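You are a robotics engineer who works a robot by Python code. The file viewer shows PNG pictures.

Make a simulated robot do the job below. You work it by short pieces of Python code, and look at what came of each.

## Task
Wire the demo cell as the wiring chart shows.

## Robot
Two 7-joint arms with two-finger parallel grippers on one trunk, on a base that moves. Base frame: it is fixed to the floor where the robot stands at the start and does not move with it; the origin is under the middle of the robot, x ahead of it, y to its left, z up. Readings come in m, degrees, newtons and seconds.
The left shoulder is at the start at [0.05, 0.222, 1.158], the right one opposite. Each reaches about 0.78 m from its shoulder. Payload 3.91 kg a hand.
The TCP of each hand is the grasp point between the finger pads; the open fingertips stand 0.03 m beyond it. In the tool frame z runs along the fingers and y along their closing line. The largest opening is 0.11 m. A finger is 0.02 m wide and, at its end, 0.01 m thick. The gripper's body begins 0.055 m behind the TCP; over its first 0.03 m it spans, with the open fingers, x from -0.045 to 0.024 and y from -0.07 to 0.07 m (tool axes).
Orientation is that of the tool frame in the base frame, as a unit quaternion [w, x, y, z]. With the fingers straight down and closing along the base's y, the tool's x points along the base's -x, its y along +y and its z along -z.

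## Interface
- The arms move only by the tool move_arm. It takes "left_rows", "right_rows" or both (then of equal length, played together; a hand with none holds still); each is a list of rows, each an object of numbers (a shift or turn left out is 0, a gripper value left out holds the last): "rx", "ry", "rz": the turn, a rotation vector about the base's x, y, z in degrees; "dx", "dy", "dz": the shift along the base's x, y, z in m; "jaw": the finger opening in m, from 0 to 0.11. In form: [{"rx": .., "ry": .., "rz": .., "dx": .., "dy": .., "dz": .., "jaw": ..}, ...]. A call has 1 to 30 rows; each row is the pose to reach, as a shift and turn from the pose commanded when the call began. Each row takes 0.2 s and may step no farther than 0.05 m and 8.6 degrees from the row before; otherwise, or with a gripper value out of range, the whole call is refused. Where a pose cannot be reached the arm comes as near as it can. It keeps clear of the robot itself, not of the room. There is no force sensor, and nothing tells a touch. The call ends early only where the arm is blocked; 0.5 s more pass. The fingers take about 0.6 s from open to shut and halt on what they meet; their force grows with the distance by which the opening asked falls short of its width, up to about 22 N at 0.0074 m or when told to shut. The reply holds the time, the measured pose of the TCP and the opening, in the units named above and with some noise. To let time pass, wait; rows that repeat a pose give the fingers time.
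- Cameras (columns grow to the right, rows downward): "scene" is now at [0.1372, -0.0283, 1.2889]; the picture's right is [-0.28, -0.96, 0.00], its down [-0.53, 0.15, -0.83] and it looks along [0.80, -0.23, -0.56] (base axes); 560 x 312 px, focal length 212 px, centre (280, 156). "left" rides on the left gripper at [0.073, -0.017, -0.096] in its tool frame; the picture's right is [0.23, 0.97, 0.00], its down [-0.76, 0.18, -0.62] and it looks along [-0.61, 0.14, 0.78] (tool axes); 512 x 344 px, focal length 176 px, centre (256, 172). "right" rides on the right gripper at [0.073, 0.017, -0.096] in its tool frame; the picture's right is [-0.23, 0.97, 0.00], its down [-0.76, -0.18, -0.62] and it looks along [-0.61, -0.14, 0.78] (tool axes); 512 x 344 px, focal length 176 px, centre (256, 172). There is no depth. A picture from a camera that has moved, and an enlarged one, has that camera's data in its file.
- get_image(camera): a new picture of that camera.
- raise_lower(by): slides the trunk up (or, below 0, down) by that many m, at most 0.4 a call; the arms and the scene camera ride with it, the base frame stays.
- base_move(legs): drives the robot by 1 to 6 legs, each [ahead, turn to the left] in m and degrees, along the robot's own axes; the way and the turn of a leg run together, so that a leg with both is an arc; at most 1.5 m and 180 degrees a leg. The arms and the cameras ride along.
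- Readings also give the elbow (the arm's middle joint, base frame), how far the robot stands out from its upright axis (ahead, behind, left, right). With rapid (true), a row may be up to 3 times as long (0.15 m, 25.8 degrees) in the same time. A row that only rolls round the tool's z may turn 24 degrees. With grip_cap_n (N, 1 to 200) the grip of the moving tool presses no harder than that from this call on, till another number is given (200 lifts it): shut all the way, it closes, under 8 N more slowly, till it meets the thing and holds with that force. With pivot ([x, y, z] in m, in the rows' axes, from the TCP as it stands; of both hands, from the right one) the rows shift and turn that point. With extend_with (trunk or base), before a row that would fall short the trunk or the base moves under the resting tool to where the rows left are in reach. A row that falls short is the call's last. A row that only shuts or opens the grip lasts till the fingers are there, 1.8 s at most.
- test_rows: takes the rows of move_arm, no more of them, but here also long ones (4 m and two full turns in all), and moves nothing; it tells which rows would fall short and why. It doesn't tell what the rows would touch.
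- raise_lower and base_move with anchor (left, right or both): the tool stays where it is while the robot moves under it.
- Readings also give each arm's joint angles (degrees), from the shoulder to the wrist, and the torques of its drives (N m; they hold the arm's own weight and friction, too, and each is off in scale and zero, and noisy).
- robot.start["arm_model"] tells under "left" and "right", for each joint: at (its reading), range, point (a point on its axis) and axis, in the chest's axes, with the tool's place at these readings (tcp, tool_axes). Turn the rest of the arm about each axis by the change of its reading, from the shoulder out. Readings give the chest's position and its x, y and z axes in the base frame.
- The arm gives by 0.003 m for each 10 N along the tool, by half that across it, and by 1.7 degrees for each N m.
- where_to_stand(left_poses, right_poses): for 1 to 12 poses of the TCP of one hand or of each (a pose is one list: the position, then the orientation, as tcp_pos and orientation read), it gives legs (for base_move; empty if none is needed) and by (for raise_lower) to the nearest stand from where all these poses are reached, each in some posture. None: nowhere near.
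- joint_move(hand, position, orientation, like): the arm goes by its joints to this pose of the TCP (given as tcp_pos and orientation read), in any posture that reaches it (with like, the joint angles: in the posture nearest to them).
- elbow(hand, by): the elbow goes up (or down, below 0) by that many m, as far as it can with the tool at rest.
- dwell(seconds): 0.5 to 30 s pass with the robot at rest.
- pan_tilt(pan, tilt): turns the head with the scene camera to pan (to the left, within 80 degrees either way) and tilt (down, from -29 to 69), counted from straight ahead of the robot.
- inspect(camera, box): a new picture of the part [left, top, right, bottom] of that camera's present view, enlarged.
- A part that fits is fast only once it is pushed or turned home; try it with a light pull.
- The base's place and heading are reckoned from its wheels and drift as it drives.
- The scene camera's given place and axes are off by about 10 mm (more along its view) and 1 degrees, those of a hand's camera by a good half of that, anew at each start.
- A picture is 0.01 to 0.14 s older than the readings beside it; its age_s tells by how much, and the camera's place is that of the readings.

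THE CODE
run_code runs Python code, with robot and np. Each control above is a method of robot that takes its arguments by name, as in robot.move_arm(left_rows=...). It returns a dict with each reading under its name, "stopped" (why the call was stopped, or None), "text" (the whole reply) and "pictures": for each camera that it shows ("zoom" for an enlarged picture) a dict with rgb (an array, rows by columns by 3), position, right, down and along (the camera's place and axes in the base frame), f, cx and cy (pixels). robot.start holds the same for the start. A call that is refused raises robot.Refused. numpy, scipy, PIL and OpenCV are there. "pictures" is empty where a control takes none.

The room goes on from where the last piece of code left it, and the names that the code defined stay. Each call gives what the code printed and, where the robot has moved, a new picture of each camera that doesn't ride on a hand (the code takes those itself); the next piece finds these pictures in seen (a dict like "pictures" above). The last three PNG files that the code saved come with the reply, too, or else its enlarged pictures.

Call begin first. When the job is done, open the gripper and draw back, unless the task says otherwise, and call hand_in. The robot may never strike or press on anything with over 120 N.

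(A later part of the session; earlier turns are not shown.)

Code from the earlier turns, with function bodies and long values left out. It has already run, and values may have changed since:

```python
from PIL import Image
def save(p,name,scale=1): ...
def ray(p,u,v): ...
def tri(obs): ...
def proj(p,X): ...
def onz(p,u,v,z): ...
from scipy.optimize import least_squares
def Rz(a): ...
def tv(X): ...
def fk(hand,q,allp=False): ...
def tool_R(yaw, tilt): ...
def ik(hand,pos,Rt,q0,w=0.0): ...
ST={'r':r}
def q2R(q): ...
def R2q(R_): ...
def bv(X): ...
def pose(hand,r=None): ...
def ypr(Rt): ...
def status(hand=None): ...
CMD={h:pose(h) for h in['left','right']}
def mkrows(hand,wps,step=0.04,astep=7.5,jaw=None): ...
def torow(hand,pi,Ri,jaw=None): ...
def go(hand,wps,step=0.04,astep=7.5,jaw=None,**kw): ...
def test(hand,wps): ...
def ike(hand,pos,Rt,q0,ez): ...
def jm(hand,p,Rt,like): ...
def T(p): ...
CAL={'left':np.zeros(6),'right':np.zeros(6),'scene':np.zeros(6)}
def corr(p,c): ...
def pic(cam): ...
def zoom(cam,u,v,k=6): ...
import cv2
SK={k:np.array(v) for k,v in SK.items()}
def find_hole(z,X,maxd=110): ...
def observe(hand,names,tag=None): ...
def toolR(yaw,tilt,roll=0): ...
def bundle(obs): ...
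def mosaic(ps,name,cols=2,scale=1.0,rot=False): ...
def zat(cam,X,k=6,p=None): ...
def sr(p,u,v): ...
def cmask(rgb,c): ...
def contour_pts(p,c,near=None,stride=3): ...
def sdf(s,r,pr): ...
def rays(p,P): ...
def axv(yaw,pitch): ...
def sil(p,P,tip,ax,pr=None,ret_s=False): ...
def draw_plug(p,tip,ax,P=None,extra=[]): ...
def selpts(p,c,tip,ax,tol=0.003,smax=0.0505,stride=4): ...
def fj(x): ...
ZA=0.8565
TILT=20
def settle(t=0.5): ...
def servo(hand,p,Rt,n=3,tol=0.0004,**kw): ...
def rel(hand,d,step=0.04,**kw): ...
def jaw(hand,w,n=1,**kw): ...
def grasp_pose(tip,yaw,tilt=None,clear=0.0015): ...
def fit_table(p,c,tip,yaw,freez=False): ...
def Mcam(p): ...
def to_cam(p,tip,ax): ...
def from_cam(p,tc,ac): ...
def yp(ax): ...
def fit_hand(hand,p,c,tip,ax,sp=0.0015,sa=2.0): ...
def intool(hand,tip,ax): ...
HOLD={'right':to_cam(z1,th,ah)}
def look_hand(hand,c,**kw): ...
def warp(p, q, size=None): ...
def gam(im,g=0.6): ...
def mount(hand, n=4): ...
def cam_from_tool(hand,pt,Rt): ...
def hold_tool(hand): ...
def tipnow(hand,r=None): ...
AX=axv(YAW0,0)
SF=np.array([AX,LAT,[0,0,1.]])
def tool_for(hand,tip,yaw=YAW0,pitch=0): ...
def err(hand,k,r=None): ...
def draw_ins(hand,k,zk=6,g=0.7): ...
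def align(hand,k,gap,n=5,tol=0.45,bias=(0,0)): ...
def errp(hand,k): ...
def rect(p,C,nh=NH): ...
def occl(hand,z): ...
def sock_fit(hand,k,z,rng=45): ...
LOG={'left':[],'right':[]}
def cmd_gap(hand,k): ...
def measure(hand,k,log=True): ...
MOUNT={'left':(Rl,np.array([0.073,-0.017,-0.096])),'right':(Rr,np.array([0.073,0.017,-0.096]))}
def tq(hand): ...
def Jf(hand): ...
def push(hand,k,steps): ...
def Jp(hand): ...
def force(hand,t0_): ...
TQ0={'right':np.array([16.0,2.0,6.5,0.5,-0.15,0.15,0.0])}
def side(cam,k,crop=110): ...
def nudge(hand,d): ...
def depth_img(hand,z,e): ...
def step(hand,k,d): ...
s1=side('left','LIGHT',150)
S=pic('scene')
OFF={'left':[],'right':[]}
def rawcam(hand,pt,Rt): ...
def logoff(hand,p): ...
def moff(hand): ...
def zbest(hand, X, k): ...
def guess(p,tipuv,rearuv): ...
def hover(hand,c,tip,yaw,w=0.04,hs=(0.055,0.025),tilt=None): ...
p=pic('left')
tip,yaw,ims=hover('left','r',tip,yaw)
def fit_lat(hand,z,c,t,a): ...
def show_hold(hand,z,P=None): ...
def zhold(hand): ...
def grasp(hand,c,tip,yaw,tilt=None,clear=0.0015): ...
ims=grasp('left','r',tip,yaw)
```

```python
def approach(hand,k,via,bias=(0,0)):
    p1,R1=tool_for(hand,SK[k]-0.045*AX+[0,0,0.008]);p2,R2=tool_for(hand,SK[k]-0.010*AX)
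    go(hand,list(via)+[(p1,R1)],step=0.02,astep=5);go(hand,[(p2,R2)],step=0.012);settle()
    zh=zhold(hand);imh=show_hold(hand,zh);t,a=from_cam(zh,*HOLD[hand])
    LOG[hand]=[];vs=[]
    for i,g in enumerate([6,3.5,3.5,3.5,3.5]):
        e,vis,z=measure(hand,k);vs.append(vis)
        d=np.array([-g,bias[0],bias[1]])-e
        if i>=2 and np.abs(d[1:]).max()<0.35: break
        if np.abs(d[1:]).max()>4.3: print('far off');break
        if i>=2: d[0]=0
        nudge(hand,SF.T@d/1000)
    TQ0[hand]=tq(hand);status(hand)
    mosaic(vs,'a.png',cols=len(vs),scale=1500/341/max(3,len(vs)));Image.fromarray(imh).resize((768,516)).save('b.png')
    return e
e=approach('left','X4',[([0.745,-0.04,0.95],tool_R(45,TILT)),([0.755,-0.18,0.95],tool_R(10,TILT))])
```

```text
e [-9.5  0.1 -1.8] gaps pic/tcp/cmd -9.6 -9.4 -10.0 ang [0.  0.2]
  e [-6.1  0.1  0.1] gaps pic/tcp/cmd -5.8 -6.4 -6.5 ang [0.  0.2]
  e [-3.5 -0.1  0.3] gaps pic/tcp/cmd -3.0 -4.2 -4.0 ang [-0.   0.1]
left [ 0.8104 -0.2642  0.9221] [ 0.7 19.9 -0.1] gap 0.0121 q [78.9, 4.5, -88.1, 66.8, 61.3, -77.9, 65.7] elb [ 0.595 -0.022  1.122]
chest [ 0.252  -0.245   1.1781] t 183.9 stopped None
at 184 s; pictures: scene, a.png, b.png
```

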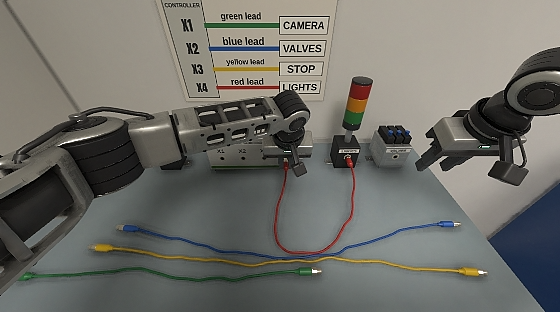

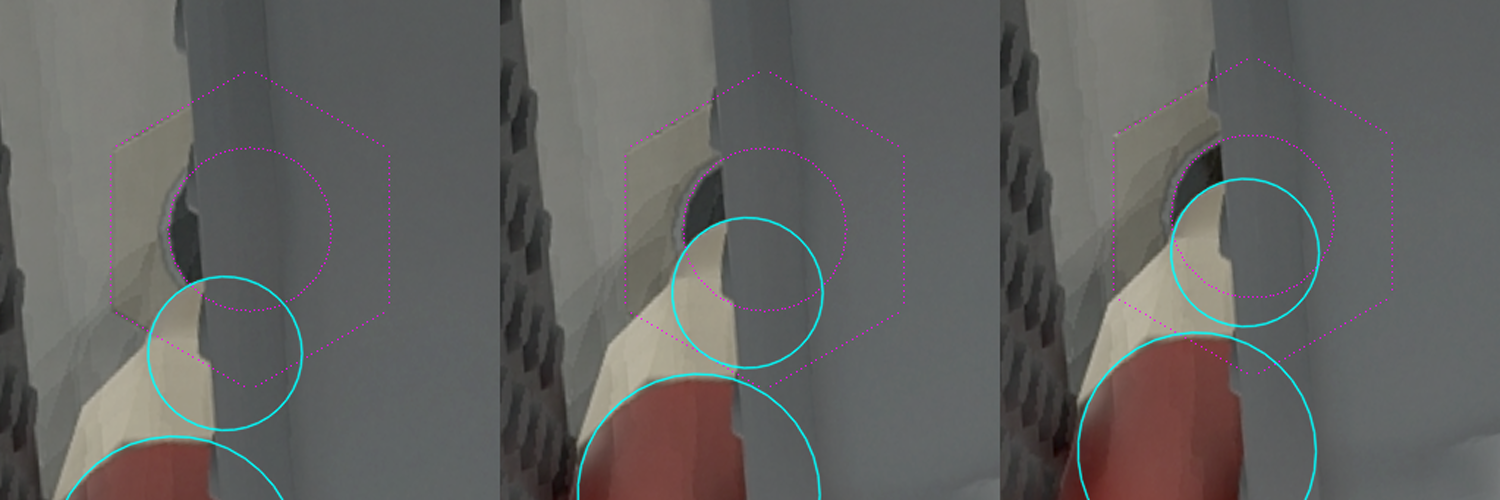

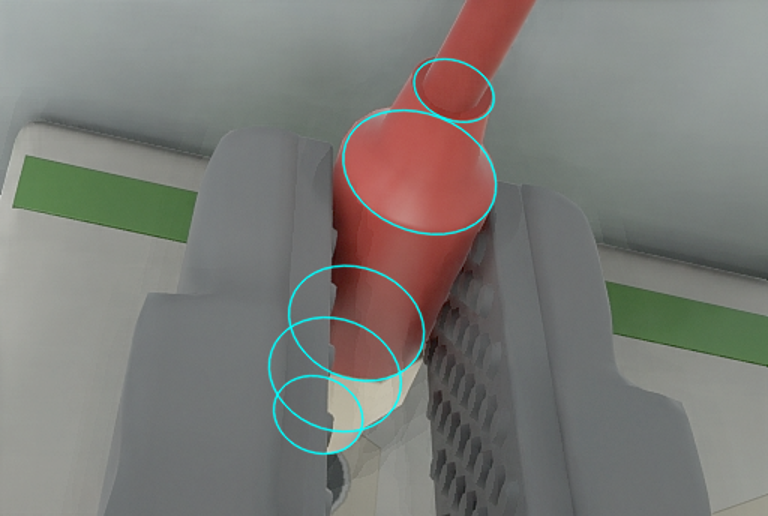

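```python
def insert(hand,k,Fmax=21):
    vs=[];hist=[]
    for i in range(14):
        d=3 if (not hist or hist[-1][1]<13) else 2
        D,F,vis=step(hand,k,d);vs.append(vis);hist.append((D,F[0]))
        if F[0]>9 and D<1.5: print('BLOCKED at the face');nudge(hand,-AX*0.006);break
        if F[0]>=Fmax: break
    vs=vs[-8:];mosaic(vs,'a.png',cols=4,scale=1.05);return hist
def pulltest(hand,k,Fnow):
    D,F,vis=step(hand,k,-Fnow/2.4);vs=[vis]
    for i in range(3):
        D,F,vis=step(hand,k,-2);vs.append(vis)
        if F[0]<-3.5: break
    D2,F2,vis=step(hand,k,max(1.0,-F[0]/2.4+0.5));vs.append(vis)
    mosaic(vs,'b.png',cols=4,scale=1.05);return D,F
h=insert('left','X4')
if h[-1][0]>7.5: pulltest('left','X4',h[-1][1])
```

```text
e [-1.2 -0.2  0.6] gaps pic/tcp/cmd -0.5 -1.9 -1.0 ang [-0.   0.1]
      -> depth -0.31 F [-0.  0.  0.]
  e [ 1.2 -4.1 -0.9] gaps pic/tcp/cmd 1.1 1.2 2.0 ang [ 0.  -0.1]
      -> depth 1.51 F [ 3. -1.  0.]
  e [2.3 0.  0.6] gaps pic/tcp/cmd 3.4 1.3 5.0 ang [ 0.2 -0.4]
      -> depth 3.23 F [ 9. -2. -0.]
  e [ 4.4 -3.5 -0.6] gaps pic/tcp/cmd 4.7 4.1 8.0 ang [ 0.  -0.4]
      -> depth 4.99 F [ 6. -1.  1.]
  e [ 5.9 -3.1 -1.8] gaps pic/tcp/cmd 5.6 6.2 11.0 ang [ 0.2 -0.8]
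      -> depth 4.77 F [11. -2. -0.]
  e [ 9.5 -2.5 -3.5] gaps pic/tcp/cmd 9.5 9.5 14.0 ang [ 0.2 -0.7]
      -> depth 5.82 F [11. -3. -1.]
  e [11.1 -2.4 -3.8] gaps pic/tcp/cmd 11.0 11.3 17.0 ang [ 0.  -0.8]
      -> depth 7.08 F [14. -3. -2.]
  e [10.9  1.9 -1.9] gaps pic/tcp/cmd 10.5 11.3 19.0 ang [ 0.2 -1.1]
      -> depth 7.95 F [18. -4. -1.]
  e [11.3 -2.7 -4. ] gaps pic/tcp/cmd 11.3 11.3 21.0 ang [ 0.3 -1.4]
      -> depth 7.37 F [23. -6. -2.]
at 194 s; pictures: scene, a.png
```

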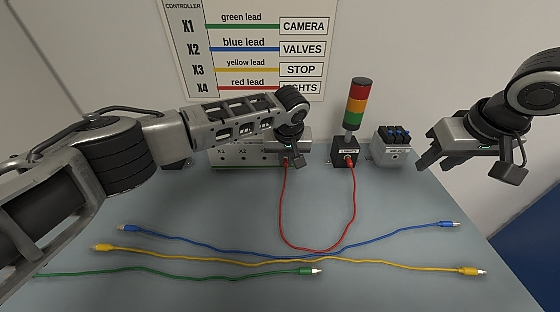

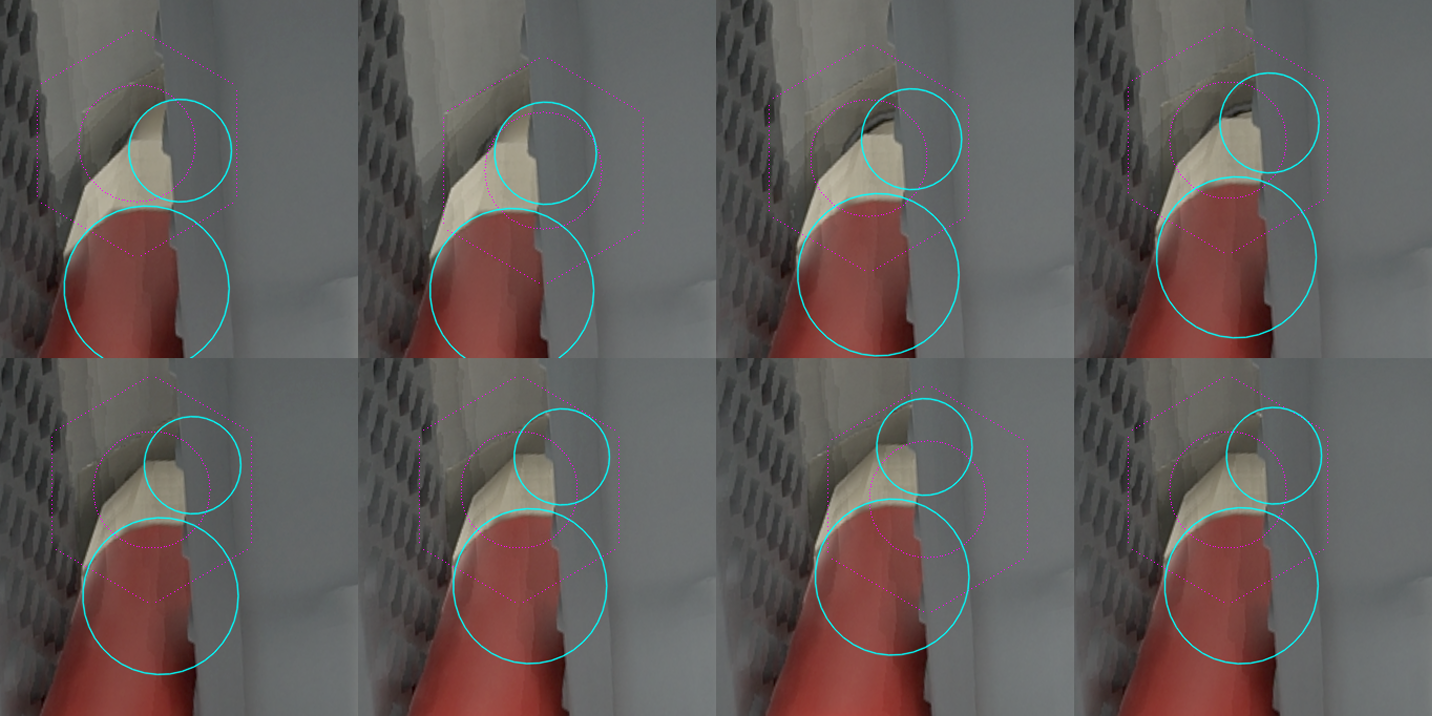

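```python
def step(hand,k,d):
    nudge(hand,AX*d/1000);p=pic(hand);t,a=from_cam(p,*HOLD[hand]);e1=SF@(t-SK[k])*1000;e2,ang=err(hand,k);F=force(hand,TQ0[hand]);e=(e1+e2)/2
    z=zoom(hand,*proj(p,t),6);im,_,_=rect(z,SK[k])
    print('  cmd',round(cmd_gap(hand,k),1),'e',e.round(1),'ang',ang,'F',F.round(0));return e[0],F,gam(im,0.7)
print(pulltest('left','X4',23))
def release(hand,w=0.036):
    jaw(hand,w);settle()
    go(hand,[(CMD[hand][0]+[-0.012,0,0.04],CMD[hand][1])],step=0.015);settle()
release('left')
go('left',[([0.76,-0.17,0.97],tool_R(-35,TILT))],jaw=0.08);settle()
Image.fromarray(side('left','X4',150)).resize((900,630)).save('a.png')
```

```text
cmd 11.5 e [11.3  0.2  0.6] ang [ 0.  -0.2] F [ 3. -0.  2.]
  cmd 9.5 e [11.3  0.4  1. ] ang [-0.1  0.1] F [-2.  1.  3.]
  cmd 7.5 e [10.6  0.3  0.6] ang [-0.   0.5] F [-9.  2.  4.]
  cmd 11.9 e [10.8 -0.4  0.7] ang [ 0.  -0.2] F [ 2. -0.  2.]
(np.float64(10.6342284126397), array([-9.4979,  2.1247,  3.5906]))
at 204 s; pictures: scene, b.png, a.png
```

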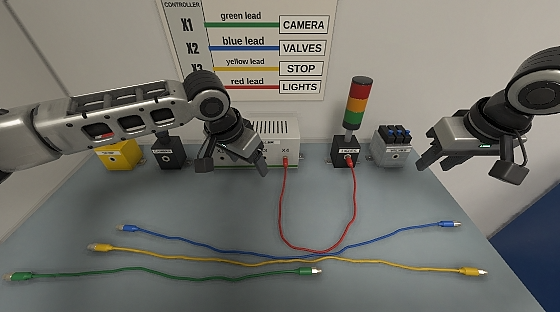

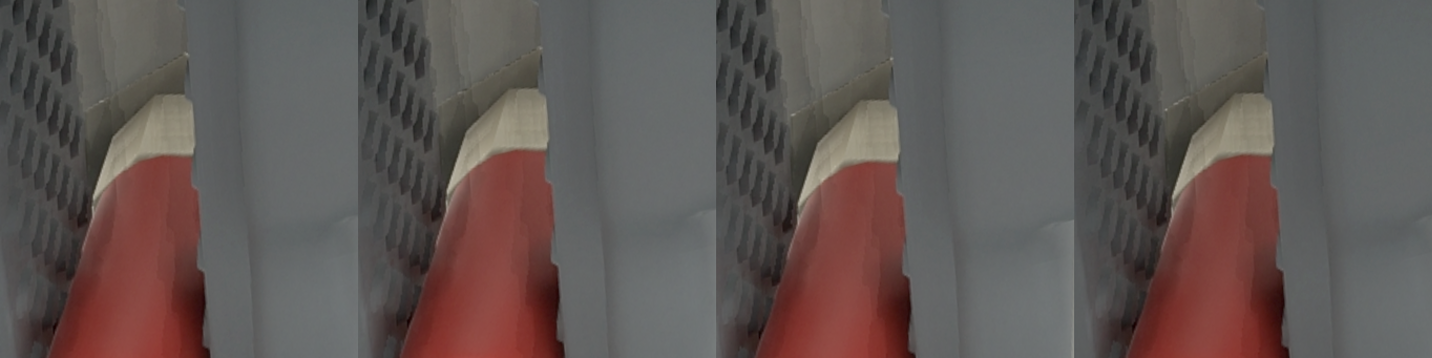

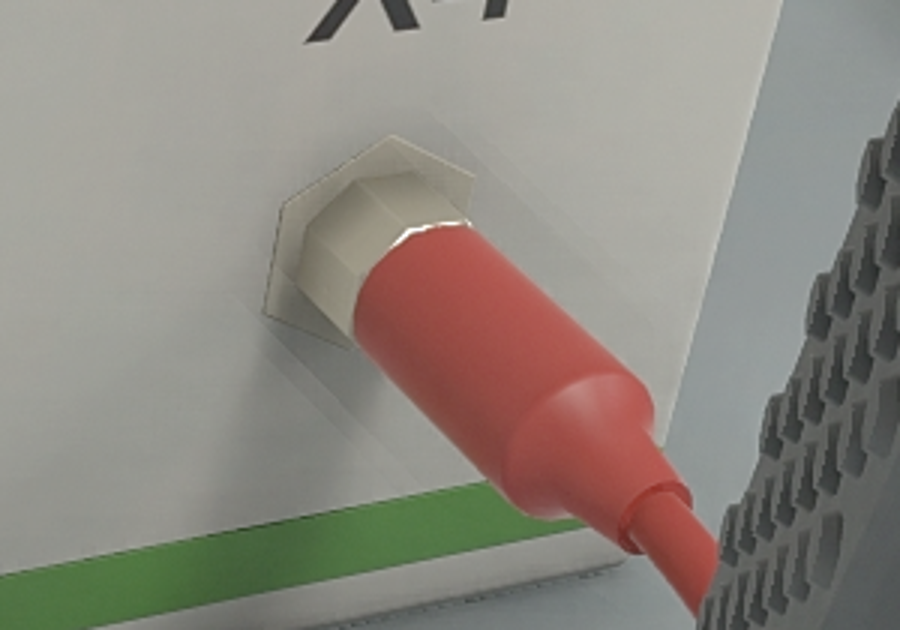

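```python
def topview(p,C,half=0.06,res=0.0005,z=None):
    n=int(half/res);g=np.arange(-n,n+1)*res;Vv,Uu=np.meshgrid(-g,-g)
    X=np.dstack([C[0]+Uu,C[1]+Vv,np.full(Uu.shape,ZA if z is None else z)]);d=X-p['position'];zz=d@p['along']
    U=p['cx']+p['f']*(d@p['right'])/zz-0.5;V=p['cy']+p['f']*(d@p['down'])/zz-0.5
    return cv2.remap(p['rgb'],U.astype(np.float32),V.astype(np.float32),cv2.INTER_LINEAR),X
def autoguess(p,c,C,yaw0):
    im,X=topview(p,C);m=cmask(im,c);dt=cv2.distanceTransform(m,cv2.DIST_L2,5)
    core=cv2.morphologyEx(m,cv2.MORPH_OPEN,cv2.getStructuringElement(cv2.MORPH_ELLIPSE,(19,19)))
    n,lab,st,cen=cv2.connectedComponentsWithStats(core);i=1+st[1:,4].argmax();Q=X[lab==i][:,:2];mu=Q.mean(0)
    w,V=np.linalg.eigh(np.cov((Q-mu).T));d=V[:,1]
    if d@axv(yaw0,0)[:2]<0: d=-d
    yaw=np.degrees(np.arctan2(d[1],d[0]));return np.r_[mu+d*0.031,ZA],yaw
def find(hand,c,uv_tip,uv_rear,via=[],w=0.04):
    S=pic('scene');tip,yaw=guess(S,uv_tip,uv_rear);print('scene guess',tip,round(yaw))
    gp,Rg=grasp_pose(tip,yaw);go(hand,list(via)+[(gp+[0,0,0.075],Rg)],jaw=w,step=0.03,astep=6);settle()
    C=tip-0.03*axv(yaw,0);z=zat(hand,C,2.5);tip,yaw=autoguess(z,c,C,yaw);print('auto',tip,round(yaw))
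    tip,yaw,e,P=fit_table(z,c,tip,yaw);print('fit',tip,round(yaw,1),round(e,2))
    return tip,yaw,draw_plug(z,tip,axv(yaw,0),P)
go('left',[([0.70,0.03,1.0],tool_R(30,TILT))],jaw=0.04)
tip,yaw,im=find('right','b',(461,224),(439,225),via=[([0.68,-0.57,0.99],tool_R(-45,TILT))])
tip,yaw,ims=hover('right','b',tip,yaw);mosaic([im]+ims,'a.png',cols=3)
```

```text
scene guess [ 0.6642 -0.6687  0.8565] -87
auto [ 0.6624 -0.6623  0.8565] -91
fit [ 0.6626 -0.6623  0.8565] -90.1 0.17
fit [ 0.6622 -0.6614  0.8565] -90.2 0.14 63 off [ 0.1  0.  -0.7]
fit [ 0.6626 -0.6605  0.8565] -90.1 0.27 63 off [-0.2 -0.3 -0.1]
right [ 0.6616 -0.6236  0.9093] [-90.1  20.2   0.1] gap 0.0402 q [79.8, 66.1, -92.9, 107.2, 67.4, -93.2, 133.0] elb [ 0.436 -0.729  1.143]
chest [ 0.2523 -0.2445  1.1675] t 212.2 stopped None
at 212 s; pictures: scene, a.png
```

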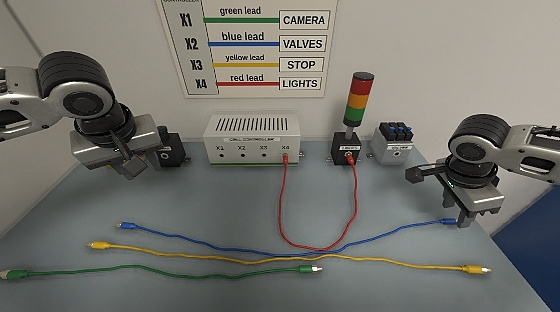

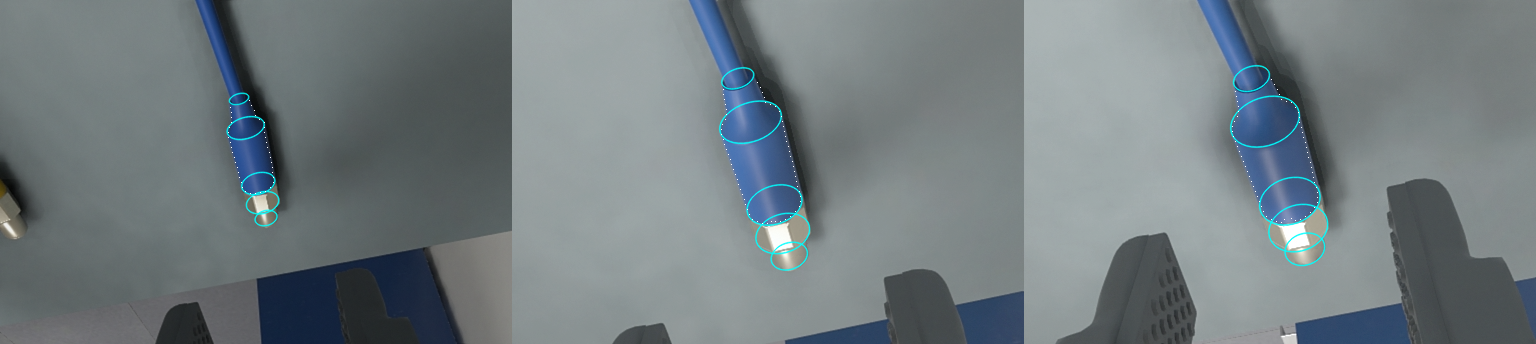

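```python
ims=grasp('right','b',tip,yaw);mosaic(ims,'a.png',scale=1.3)
```

```text
fit [ 0.6625 -0.6603  0.8565] -90.3 0.28 free z [ 0.6622 -0.6629  0.8547]
tool [-27.1  -0.4  38.3] [-0.9376 -0.0052  0.3478]
gap 0.0126
lat/up shift [0.41 0.33] 131
right [ 0.662  -0.6206  0.9228] [-90.1  20.2   0.1] gap 0.0126 q [80.1, 66.2, -90.9, 107.8, 68.2, -95.4, 132.5] elb [ 0.438 -0.729  1.144]
chest [ 0.2524 -0.2445  1.1675] t 218.1 stopped None
at 218 s; pictures: scene, a.png
```

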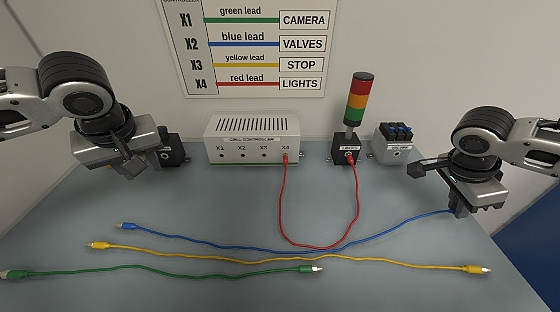

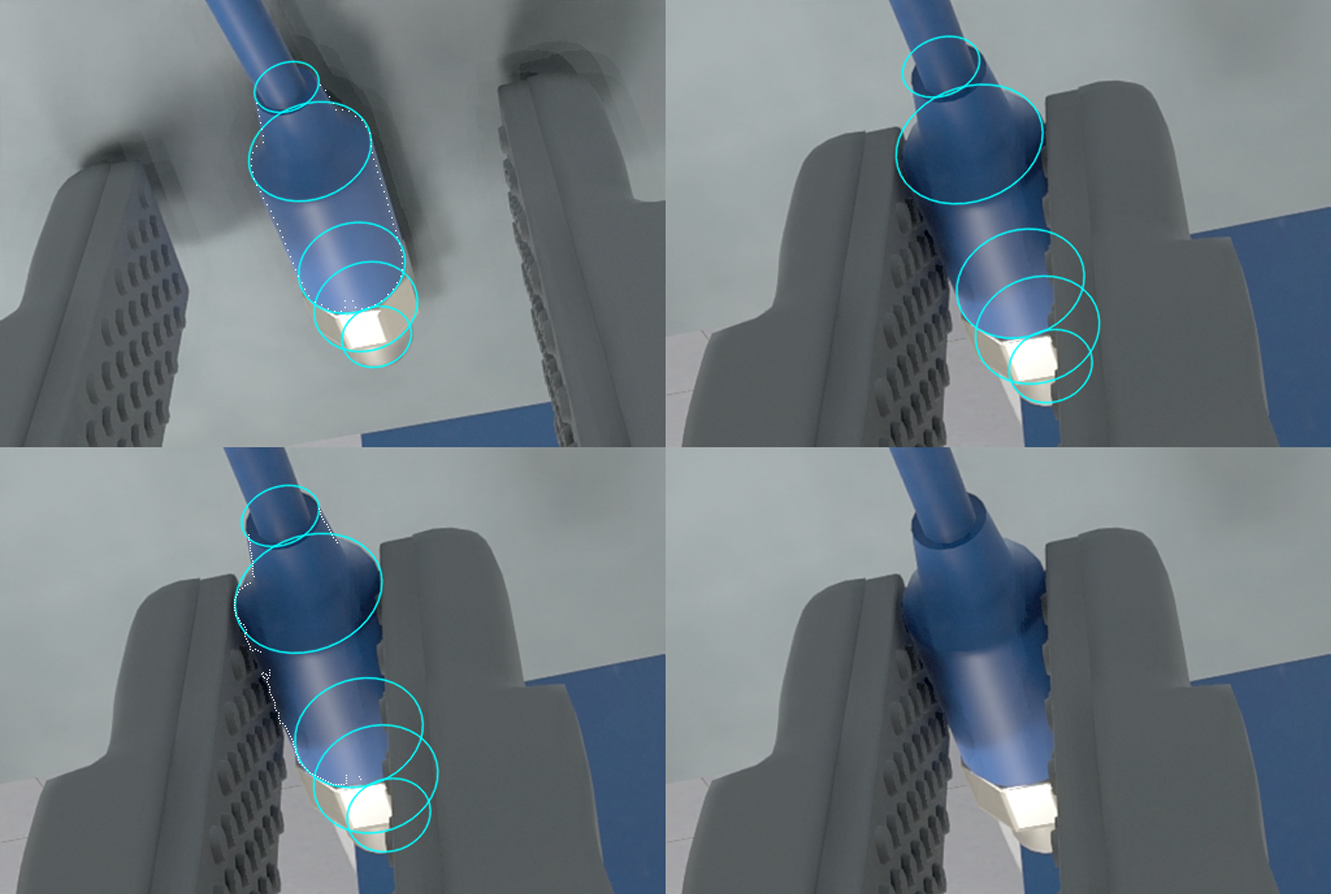

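```python
tc,ac=HOLD['right'];HOLD['right']=(tc*(1+0.0012/np.linalg.norm(tc)),ac)
e=approach('right','VALVE',[([0.70,-0.59,0.945],tool_R(-50,TILT))])
```

```text
e [-9.2  1.2  1.4] gaps pic/tcp/cmd -9.8 -8.6 -10.0 ang [-0.3 -0.1]
  e [-6.1 -0.3 -0.3] gaps pic/tcp/cmd -6.2 -6.3 -6.8 ang [ 0.1 -0.2]
  e [-3.7 -0.3 -0.6] gaps pic/tcp/cmd -4.1 -4.2 -4.2 ang [ 0.1 -0.2]
  e [-3.5  0.7  0.4] gaps pic/tcp/cmd -2.0 -4.0 -4.2 ang [ 0.1 -0.2]
  e [-3.7 -0.2  0.3] gaps pic/tcp/cmd -3.9 -4.4 -4.2 ang [ 0.1 -0.2]
right [ 0.8124 -0.5845  0.9202] [ 0.8 20.2  0. ] gap 0.0126 q [84.2, 55.3, -93.8, 82.9, 77.7, -63.2, 30.1] elb [ 0.487 -0.699  1.147]
chest [ 0.2522 -0.2456  1.1649] t 228.3 stopped None
at 228 s; pictures: scene, a.png, b.png
```

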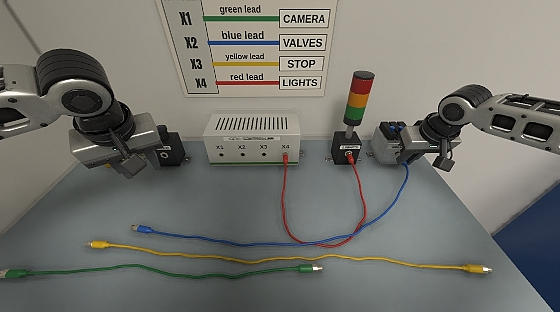

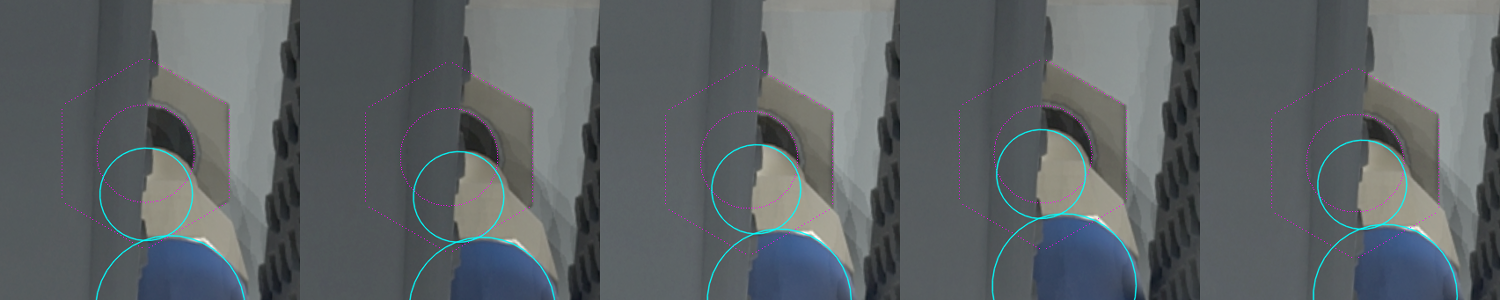

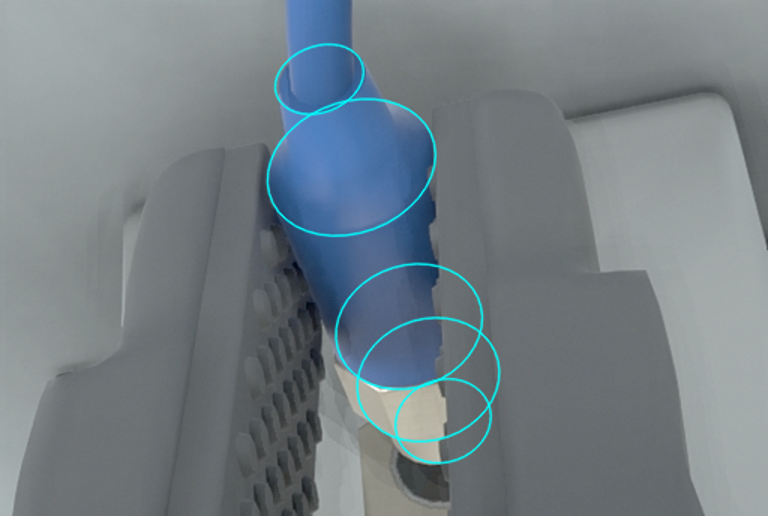

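```python
h=insert('right','VALVE')
if h[-1][0]>7.8: print(pulltest('right','VALVE',h[-1][1]))
```

```text
cmd -1.2 e [-0.1  0.4 -0. ] ang [ 0.2 -0.1] F [ 0. -0. -1.]
  cmd 1.8 e [ 0.9  0.2 -1. ] ang [ 0.1 -0.3] F [ 3. -1. -0.]
  cmd 4.8 e [ 2.7  0.3 -1. ] ang [ 0.2 -0.5] F [ 7. -1. -1.]
  cmd 7.8 e [ 4.  -0.2  0.1] ang [ 0.4 -0.6] F [11. -2. -3.]
  cmd 10.8 e [ 7.7  0.8 -0.7] ang [ 0.2 -0.7] F [11. -1. -2.]
  cmd 13.8 e [ 7.9  0.2 -0.8] ang [ 0.3 -0.8] F [14. -3. -2.]
  cmd 15.8 e [ 8.1 -0.2 -1.1] ang [ 0.2 -0.9] F [18. -2. -4.]
  cmd 17.8 e [ 8.1 -0.2 -1.1] ang [ 0.1 -1.5] F [22. -1. -3.]
  cmd 8.9 e [ 8.6 -0.6 -0.9] ang [ 0.1 -0.3] F [ 3. -1.  0.]
  cmd 6.9 e [ 8.7 -0.3 -0.8] ang [0.1 0. ] F [-4. -0.  2.]
  cmd 8.9 e [ 8.5 -0.2 -0.6] ang [ 0.2 -0.2] F [-0. -0.  2.]
(np.float64(8.690615358770227), array([-3.6803, -0.2668,  1.5065]))
at 241 s; pictures: scene, a.png, b.png
```

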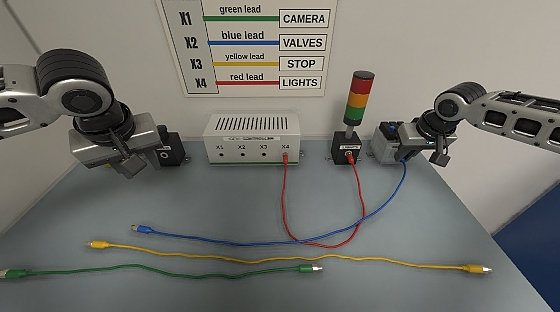

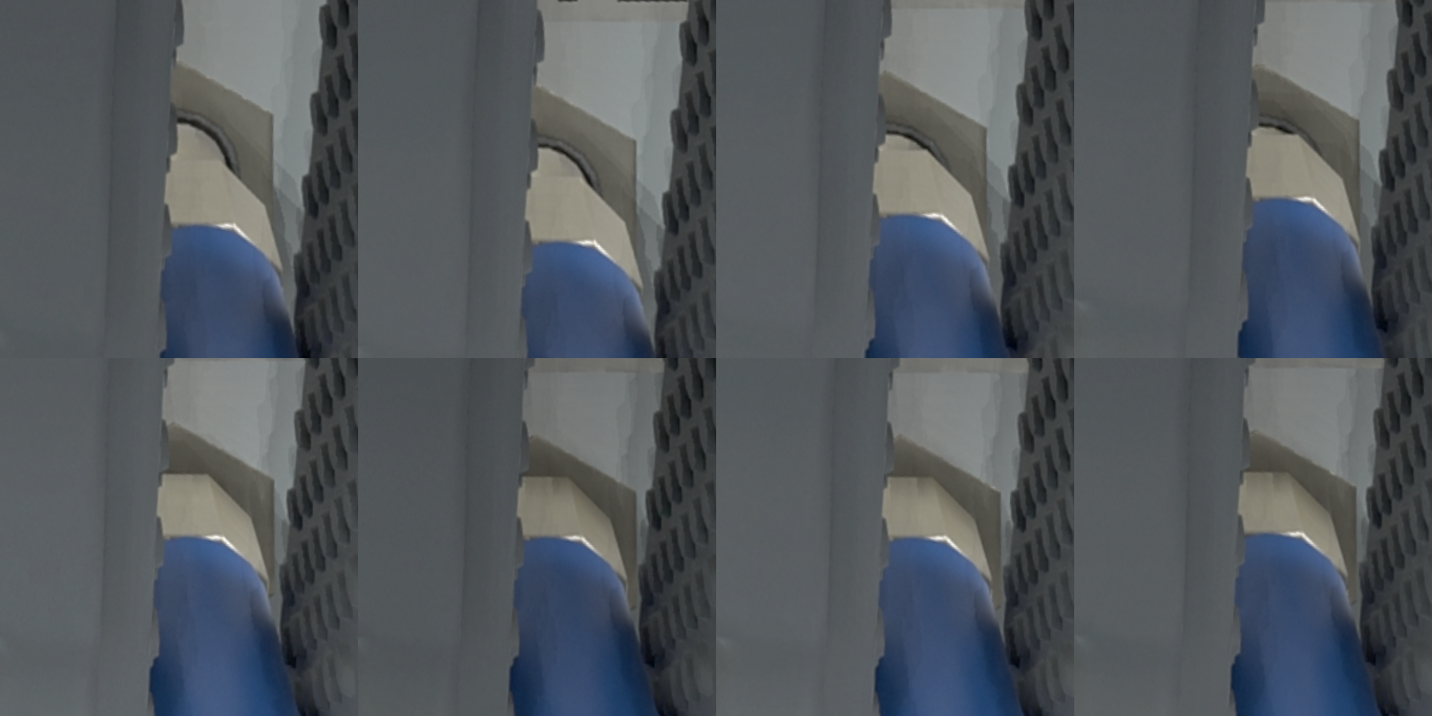

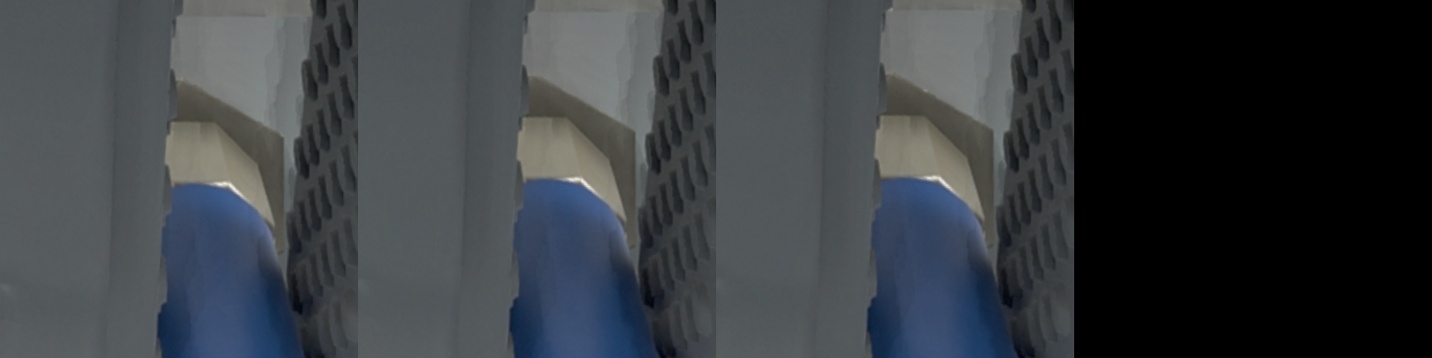

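```python
release('right')
go('right',[([0.78,-0.63,0.97],tool_R(40,TILT))],jaw=0.08);settle()
Image.fromarray(side('right','VALVE',150)).resize((900,630)).save('b.png')
go('right',[([0.68,-0.58,1.0],tool_R(-20,TILT))],jaw=0.04)
tip,yaw,im=find('left','b',(131,228),(153,233))
tip,yaw,ims=hover('left','b',tip,yaw,w=0.036);mosaic([im]+ims,'a.png',cols=3)
```

```text
scene guess [0.6526 0.0905 0.8565] 77
auto [0.6499 0.0789 0.8565] 79
fit [0.6501 0.0785 0.8565] 78.4 0.12
fit [0.6494 0.0791 0.8565] 78.3 0.1 55 off [ 0.7 -0.2 -0.5]
fit [0.6496 0.0797 0.8565] 77.9 0.18 56 off [ 0.6 -0.4 -0.6]
left [0.6412 0.0403 0.9083] [78.4 19.8 -0.2] gap 0.0358 q [74.4, 57.5, -89.2, 117.8, 63.8, -98.1, 139.5] elb [0.47  0.219 1.126]
chest [ 0.252  -0.2453  1.1737] t 254.1 stopped None
at 254 s; pictures: scene, b.png, a.png
```

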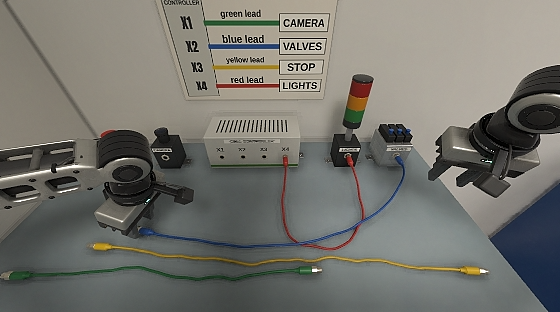

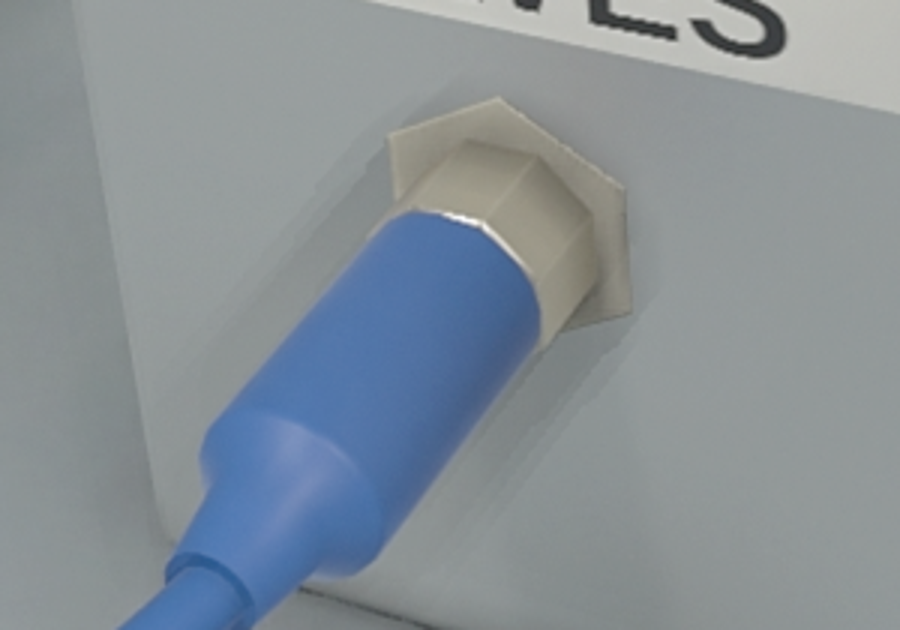

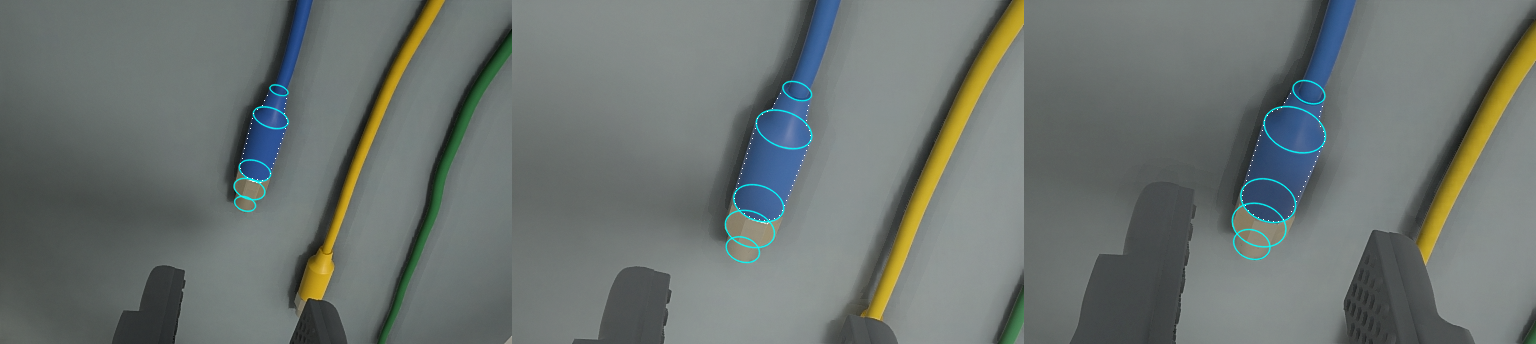

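```python
def grasp(hand,c,tip,yaw,tilt=None,clear=0.0015):
    gp,Rg=grasp_pose(tip,yaw,tilt,clear)
    go(hand,[(gp+[0,0,0.007]-moff(hand),Rg)],step=0.01);settle();logoff(hand,pic(hand))
    go(hand,[(gp-moff(hand),Rg)],step=0.004);settle()
    z0=zbest(hand,tip-0.028*axv(yaw,0),5);tip,yaw,e,P=fit_table(z0,c,tip,yaw);tf=fit_table(z0,c,tip,yaw,True)[0];print('fit',tip,round(yaw,1),round(e,2),'free z',tf)
    if np.linalg.norm(tf-tip)<0.004: tip=tip+0.6*(tf-tip)
    HOLD[hand]=to_cam(z0,tip,axv(yaw,0));im0=show_hold(hand,z0,P);t,a=hold_tool(hand);print('tool',(t*1000).round(1),a)
    print('gap',jaw(hand,0.0));settle()
    t[1]=0;a[1]=0;a/=np.linalg.norm(a);HOLD[hand]=to_cam(cam_from_tool(hand,np.zeros(3),np.eye(3)),t,a)
    rel(hand,[0,0,0.01],step=0.005);rel(hand,[0,0,0.03],step=0.015);settle()
    z=zhold(hand);im1=show_hold(hand,z);t,a=from_cam(z,*HOLD[hand]);t2,x,P=fit_lat(hand,z,c,t,a);print('lat/up shift',x.round(2),len(P))
    HOLD[hand]=to_cam(z,t2,a);status(hand)
    return [im0,show_hold(hand,z,P),gam(z['rgb'],0.6)]
ims=grasp('left','b',tip,yaw);mosaic(ims,'a.png',cols=3)
```

```text
fit [0.65   0.0798 0.8565] 78.4 0.25 free z [0.6505 0.0811 0.8553]
tool [-27.7  -0.5  38.9] [-0.9388  0.0105  0.3444]
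gap 0.0127
lat/up shift [0.96 0.67] 116
left [0.6414 0.0424 0.9229] [78.  19.9 -0.2] gap 0.0126 q [75.1, 58.5, -87.2, 118.9, 65.0, -100.0, 138.2] elb [0.467 0.219 1.127]
chest [ 0.252  -0.2453  1.1737] t 260.4 stopped None
at 260 s; pictures: scene, a.png
```

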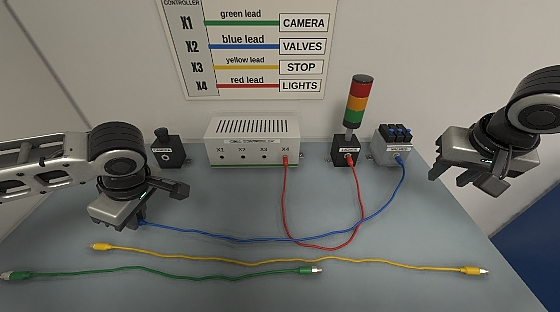

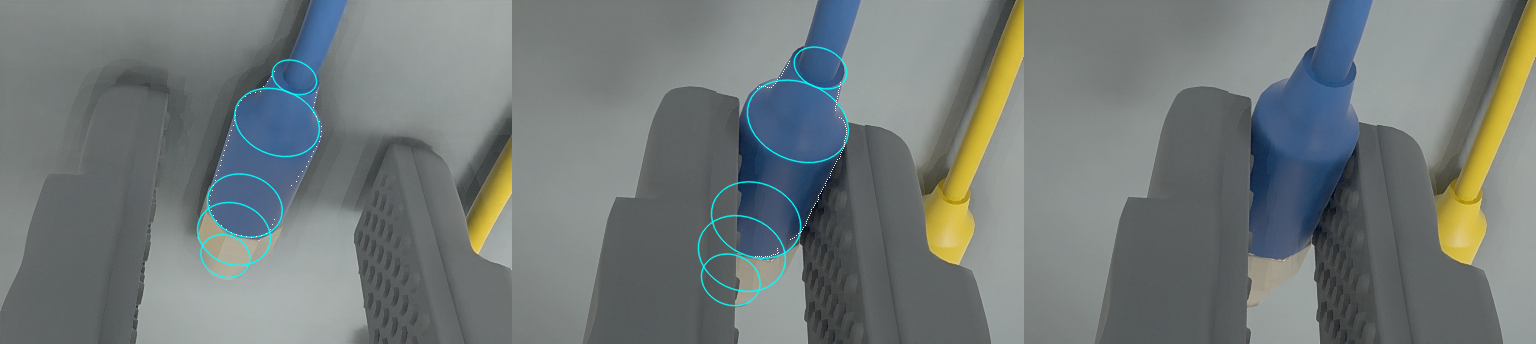

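```python
e=approach('left','X2',[([0.70,-0.05,0.95],tool_R(45,TILT))])
```

```text
e [-10.2   0.1  -1.5] gaps pic/tcp/cmd -9.9 -10.4 -10.0 ang [0.1 0.1]
  e [-5.9 -1.3  0.8] gaps pic/tcp/cmd -5.6 -5.9 -5.8 ang [0.1 0.1]
  e [-3.7 -0.2 -0.5] gaps pic/tcp/cmd -4.2 -3.9 -3.4 ang [0.1 0.1]
  e [-3.3 -4.4  3.6] gaps pic/tcp/cmd -1.9 -2.6 -3.4 ang [0.1 0.1]
far off
left [ 0.8094 -0.1425  0.9224] [ 0.8 20.3 -0.1] gap 0.0126 q [81.0, 25.9, -90.4, 83.5, 64.6, -74.6, 62.1] elb [0.575 0.088 1.129]
chest [ 0.252  -0.2453  1.1736] t 268.9 stopped None
at 269 s; pictures: scene, a.png, b.png
```

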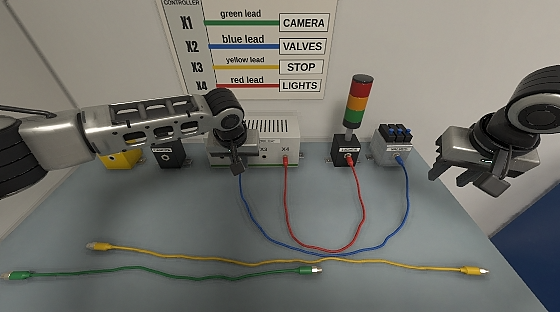

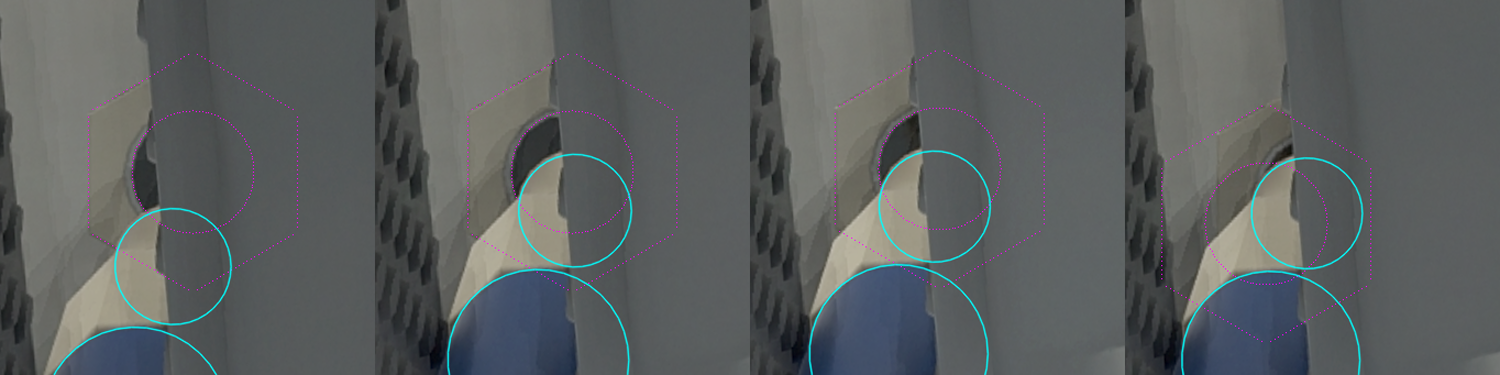

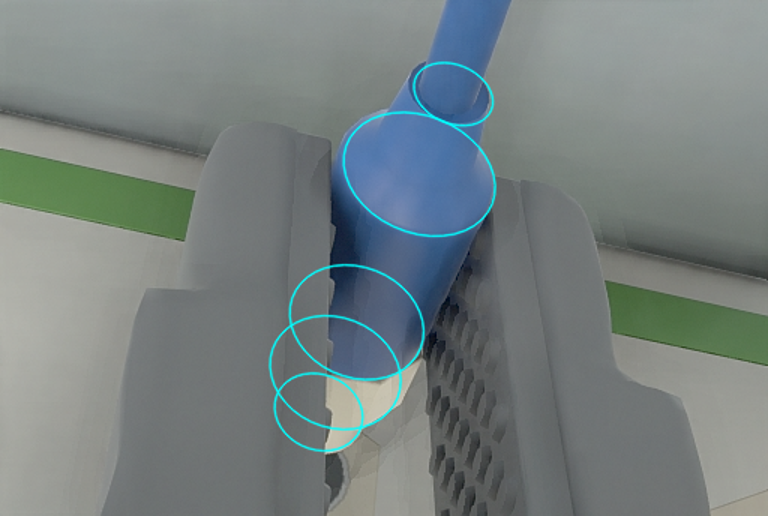

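```python
_sf=sock_fit
def sock_fit(hand,k,z,rng=24): return _sf(hand,k,z,rng)
vs=[]
for i in range(4):
    e,vis,z=measure('left','X2');vs.append(vis)
    if np.abs(e[1:]).max()<0.5: break
    nudge('left',-SF.T@np.array([0,e[1],e[2]])*0.6/1000)
TQ0['left']=tq('left')
mosaic(vs,'a.png',cols=len(vs),scale=1.2)
```

```text
e [-3.1 -1.2 -1.3] gaps pic/tcp/cmd -1.9 -2.6 -3.4 ang [0.1 0.1]
  e [-3.1  1.8  1.1] gaps pic/tcp/cmd -3.6 -2.8 -3.4 ang [0.1 0.1]
  e [-3.2  0.8 -0.1] gaps pic/tcp/cmd -3.5 -4.3 -3.4 ang [0.1 0.1]
  e [-3.3  0.8  0.1] gaps pic/tcp/cmd -3.5 -4.3 -3.4 ang [0.1 0.1]
at 273 s; pictures: scene, a.png
```

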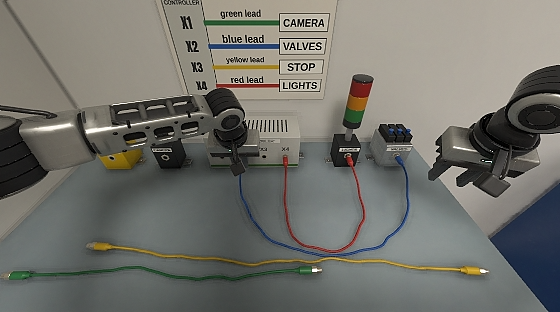

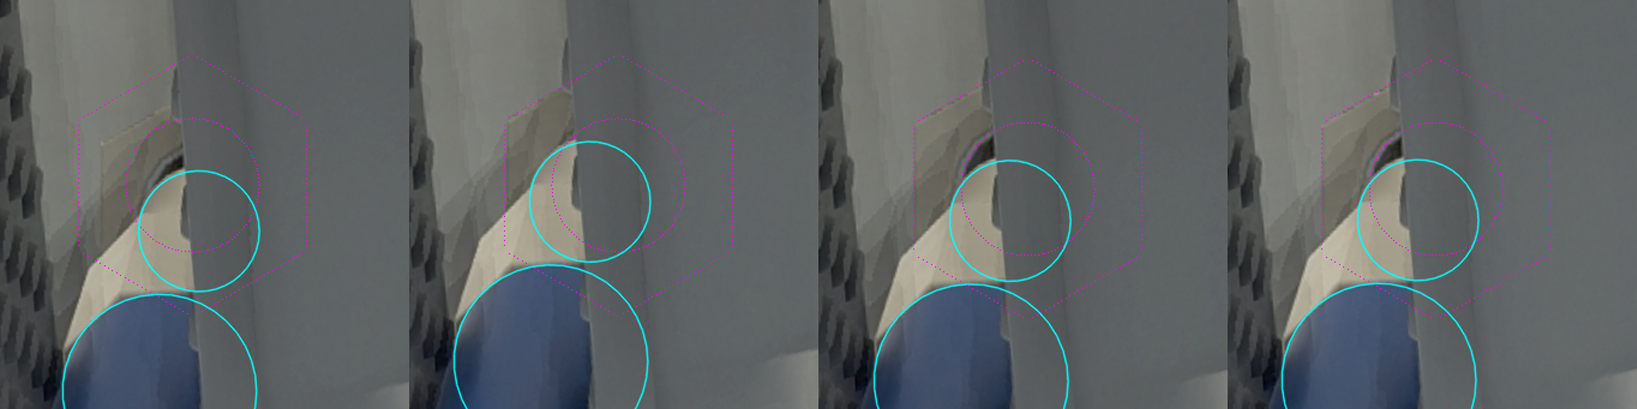

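```python
e,vis,z=measure('left','X2');Image.fromarray(vis).resize((600,600)).save('c.png')
if np.abs(e[1:]).max()<0.9:
    h=insert('left','X2')
    if h[-1][0]>7.5: print(pulltest('left','X2',h[-1][1]))
```

```text
e [-3.3 -0.1  0.1] gaps pic/tcp/cmd -2.9 -3.3 -3.4 ang [0.1 0.1]
  cmd -0.4 e [-0.1 -1.1  1.9] ang [0.1 0.1] F [0. 0. 0.]
  cmd 2.6 e [ 0.3 -1.7  0.2] ang [-0.  -0.2] F [2. 0. 1.]
  cmd 5.6 e [ 0.7 -1.9  1.1] ang [ 0.1 -0.5] F [10. -1. -1.]
BLOCKED at the face
at 278 s; pictures: scene, c.png, a.png
```

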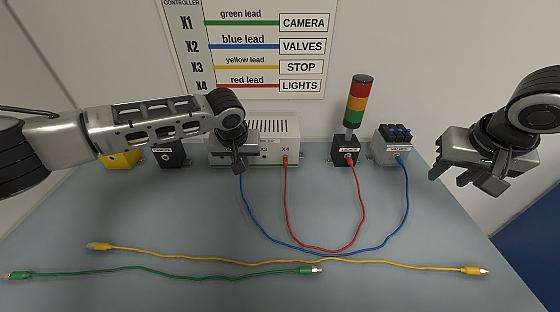

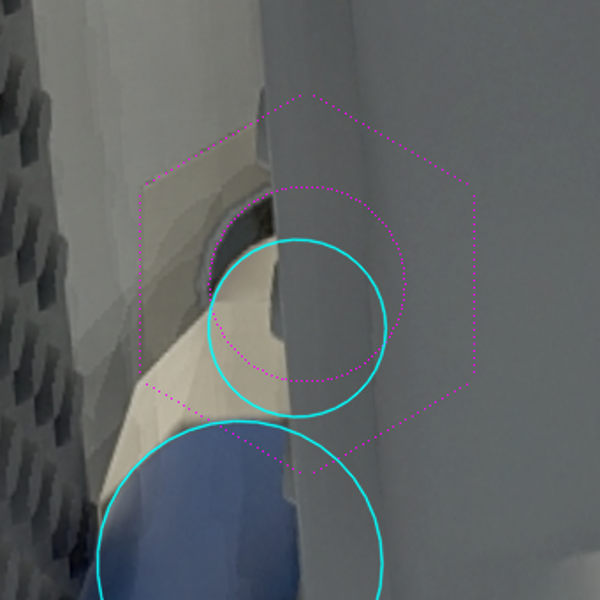

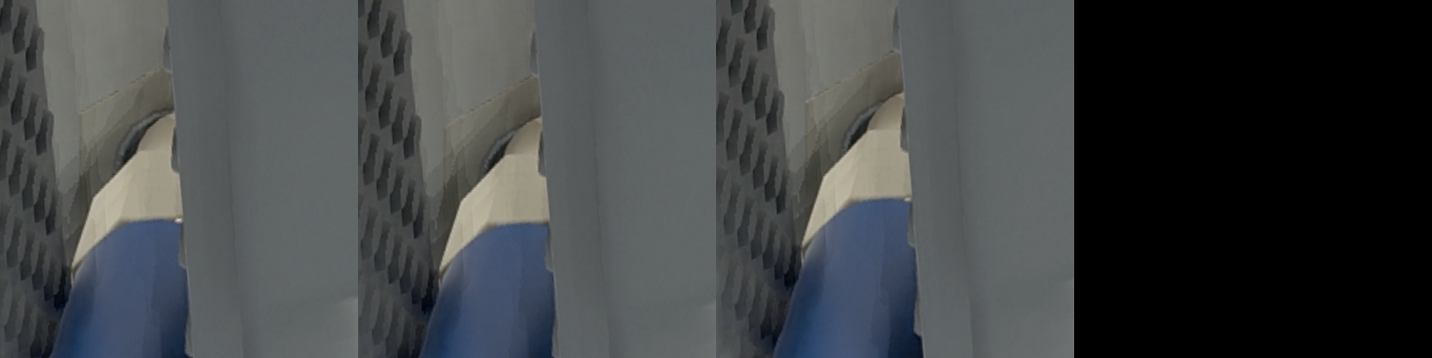

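```python
def realign(hand,k,n=5,tol=0.55,g=3.2,bias=(0,0),first=None):
    vs=[];d=np.zeros(3) if first is None else np.array(first,float)
    for i in range(n):
        back=-(g+6)-(cmd_gap(hand,k)+(np.mean(LOG[hand]) if LOG[hand] else 0))
        r=robot.move_arm(**{hand+'_rows':[torow(hand,CMD[hand][0]+SF.T@np.array([back*f,d[1]*f,d[2]*f])/1000,CMD[hand][1]) for f in(0.5,1,1)]});ST['r']=r
        CMD[hand]=(CMD[hand][0]+SF.T@np.array([back,d[1],d[2]])/1000,CMD[hand][1])
        nudge(hand,AX*0.006)
        e,vis,z=measure(hand,k);vs.append(vis);d=np.array([0,bias[0]-e[1],bias[1]-e[2]])
        if np.abs(d).max()<tol: break
        d*=0.85
    TQ0[hand]=tq(hand);mosaic(vs,'c.png',cols=len(vs),scale=1500/341/max(3,len(vs)))
    return e
e=realign('left','X2',first=[0,1.2,-0.8])
Image.fromarray(show_hold('left',zhold('left'))).resize((768,516)).save('b.png')
```

```text
e [-3.1  0.3  1.1] gaps pic/tcp/cmd -3.1 -2.2 -3.3 ang [-0.  0.]
  e [-3.2  0.3 -1.2] gaps pic/tcp/cmd -3.1 -2.9 -3.4 ang [-0.  0.]
  e [-3.2  0.3 -0.1] gaps pic/tcp/cmd -3.9 -2.7 -3.4 ang [-0.  0.]
at 284 s; pictures: scene, c.png, b.png
```

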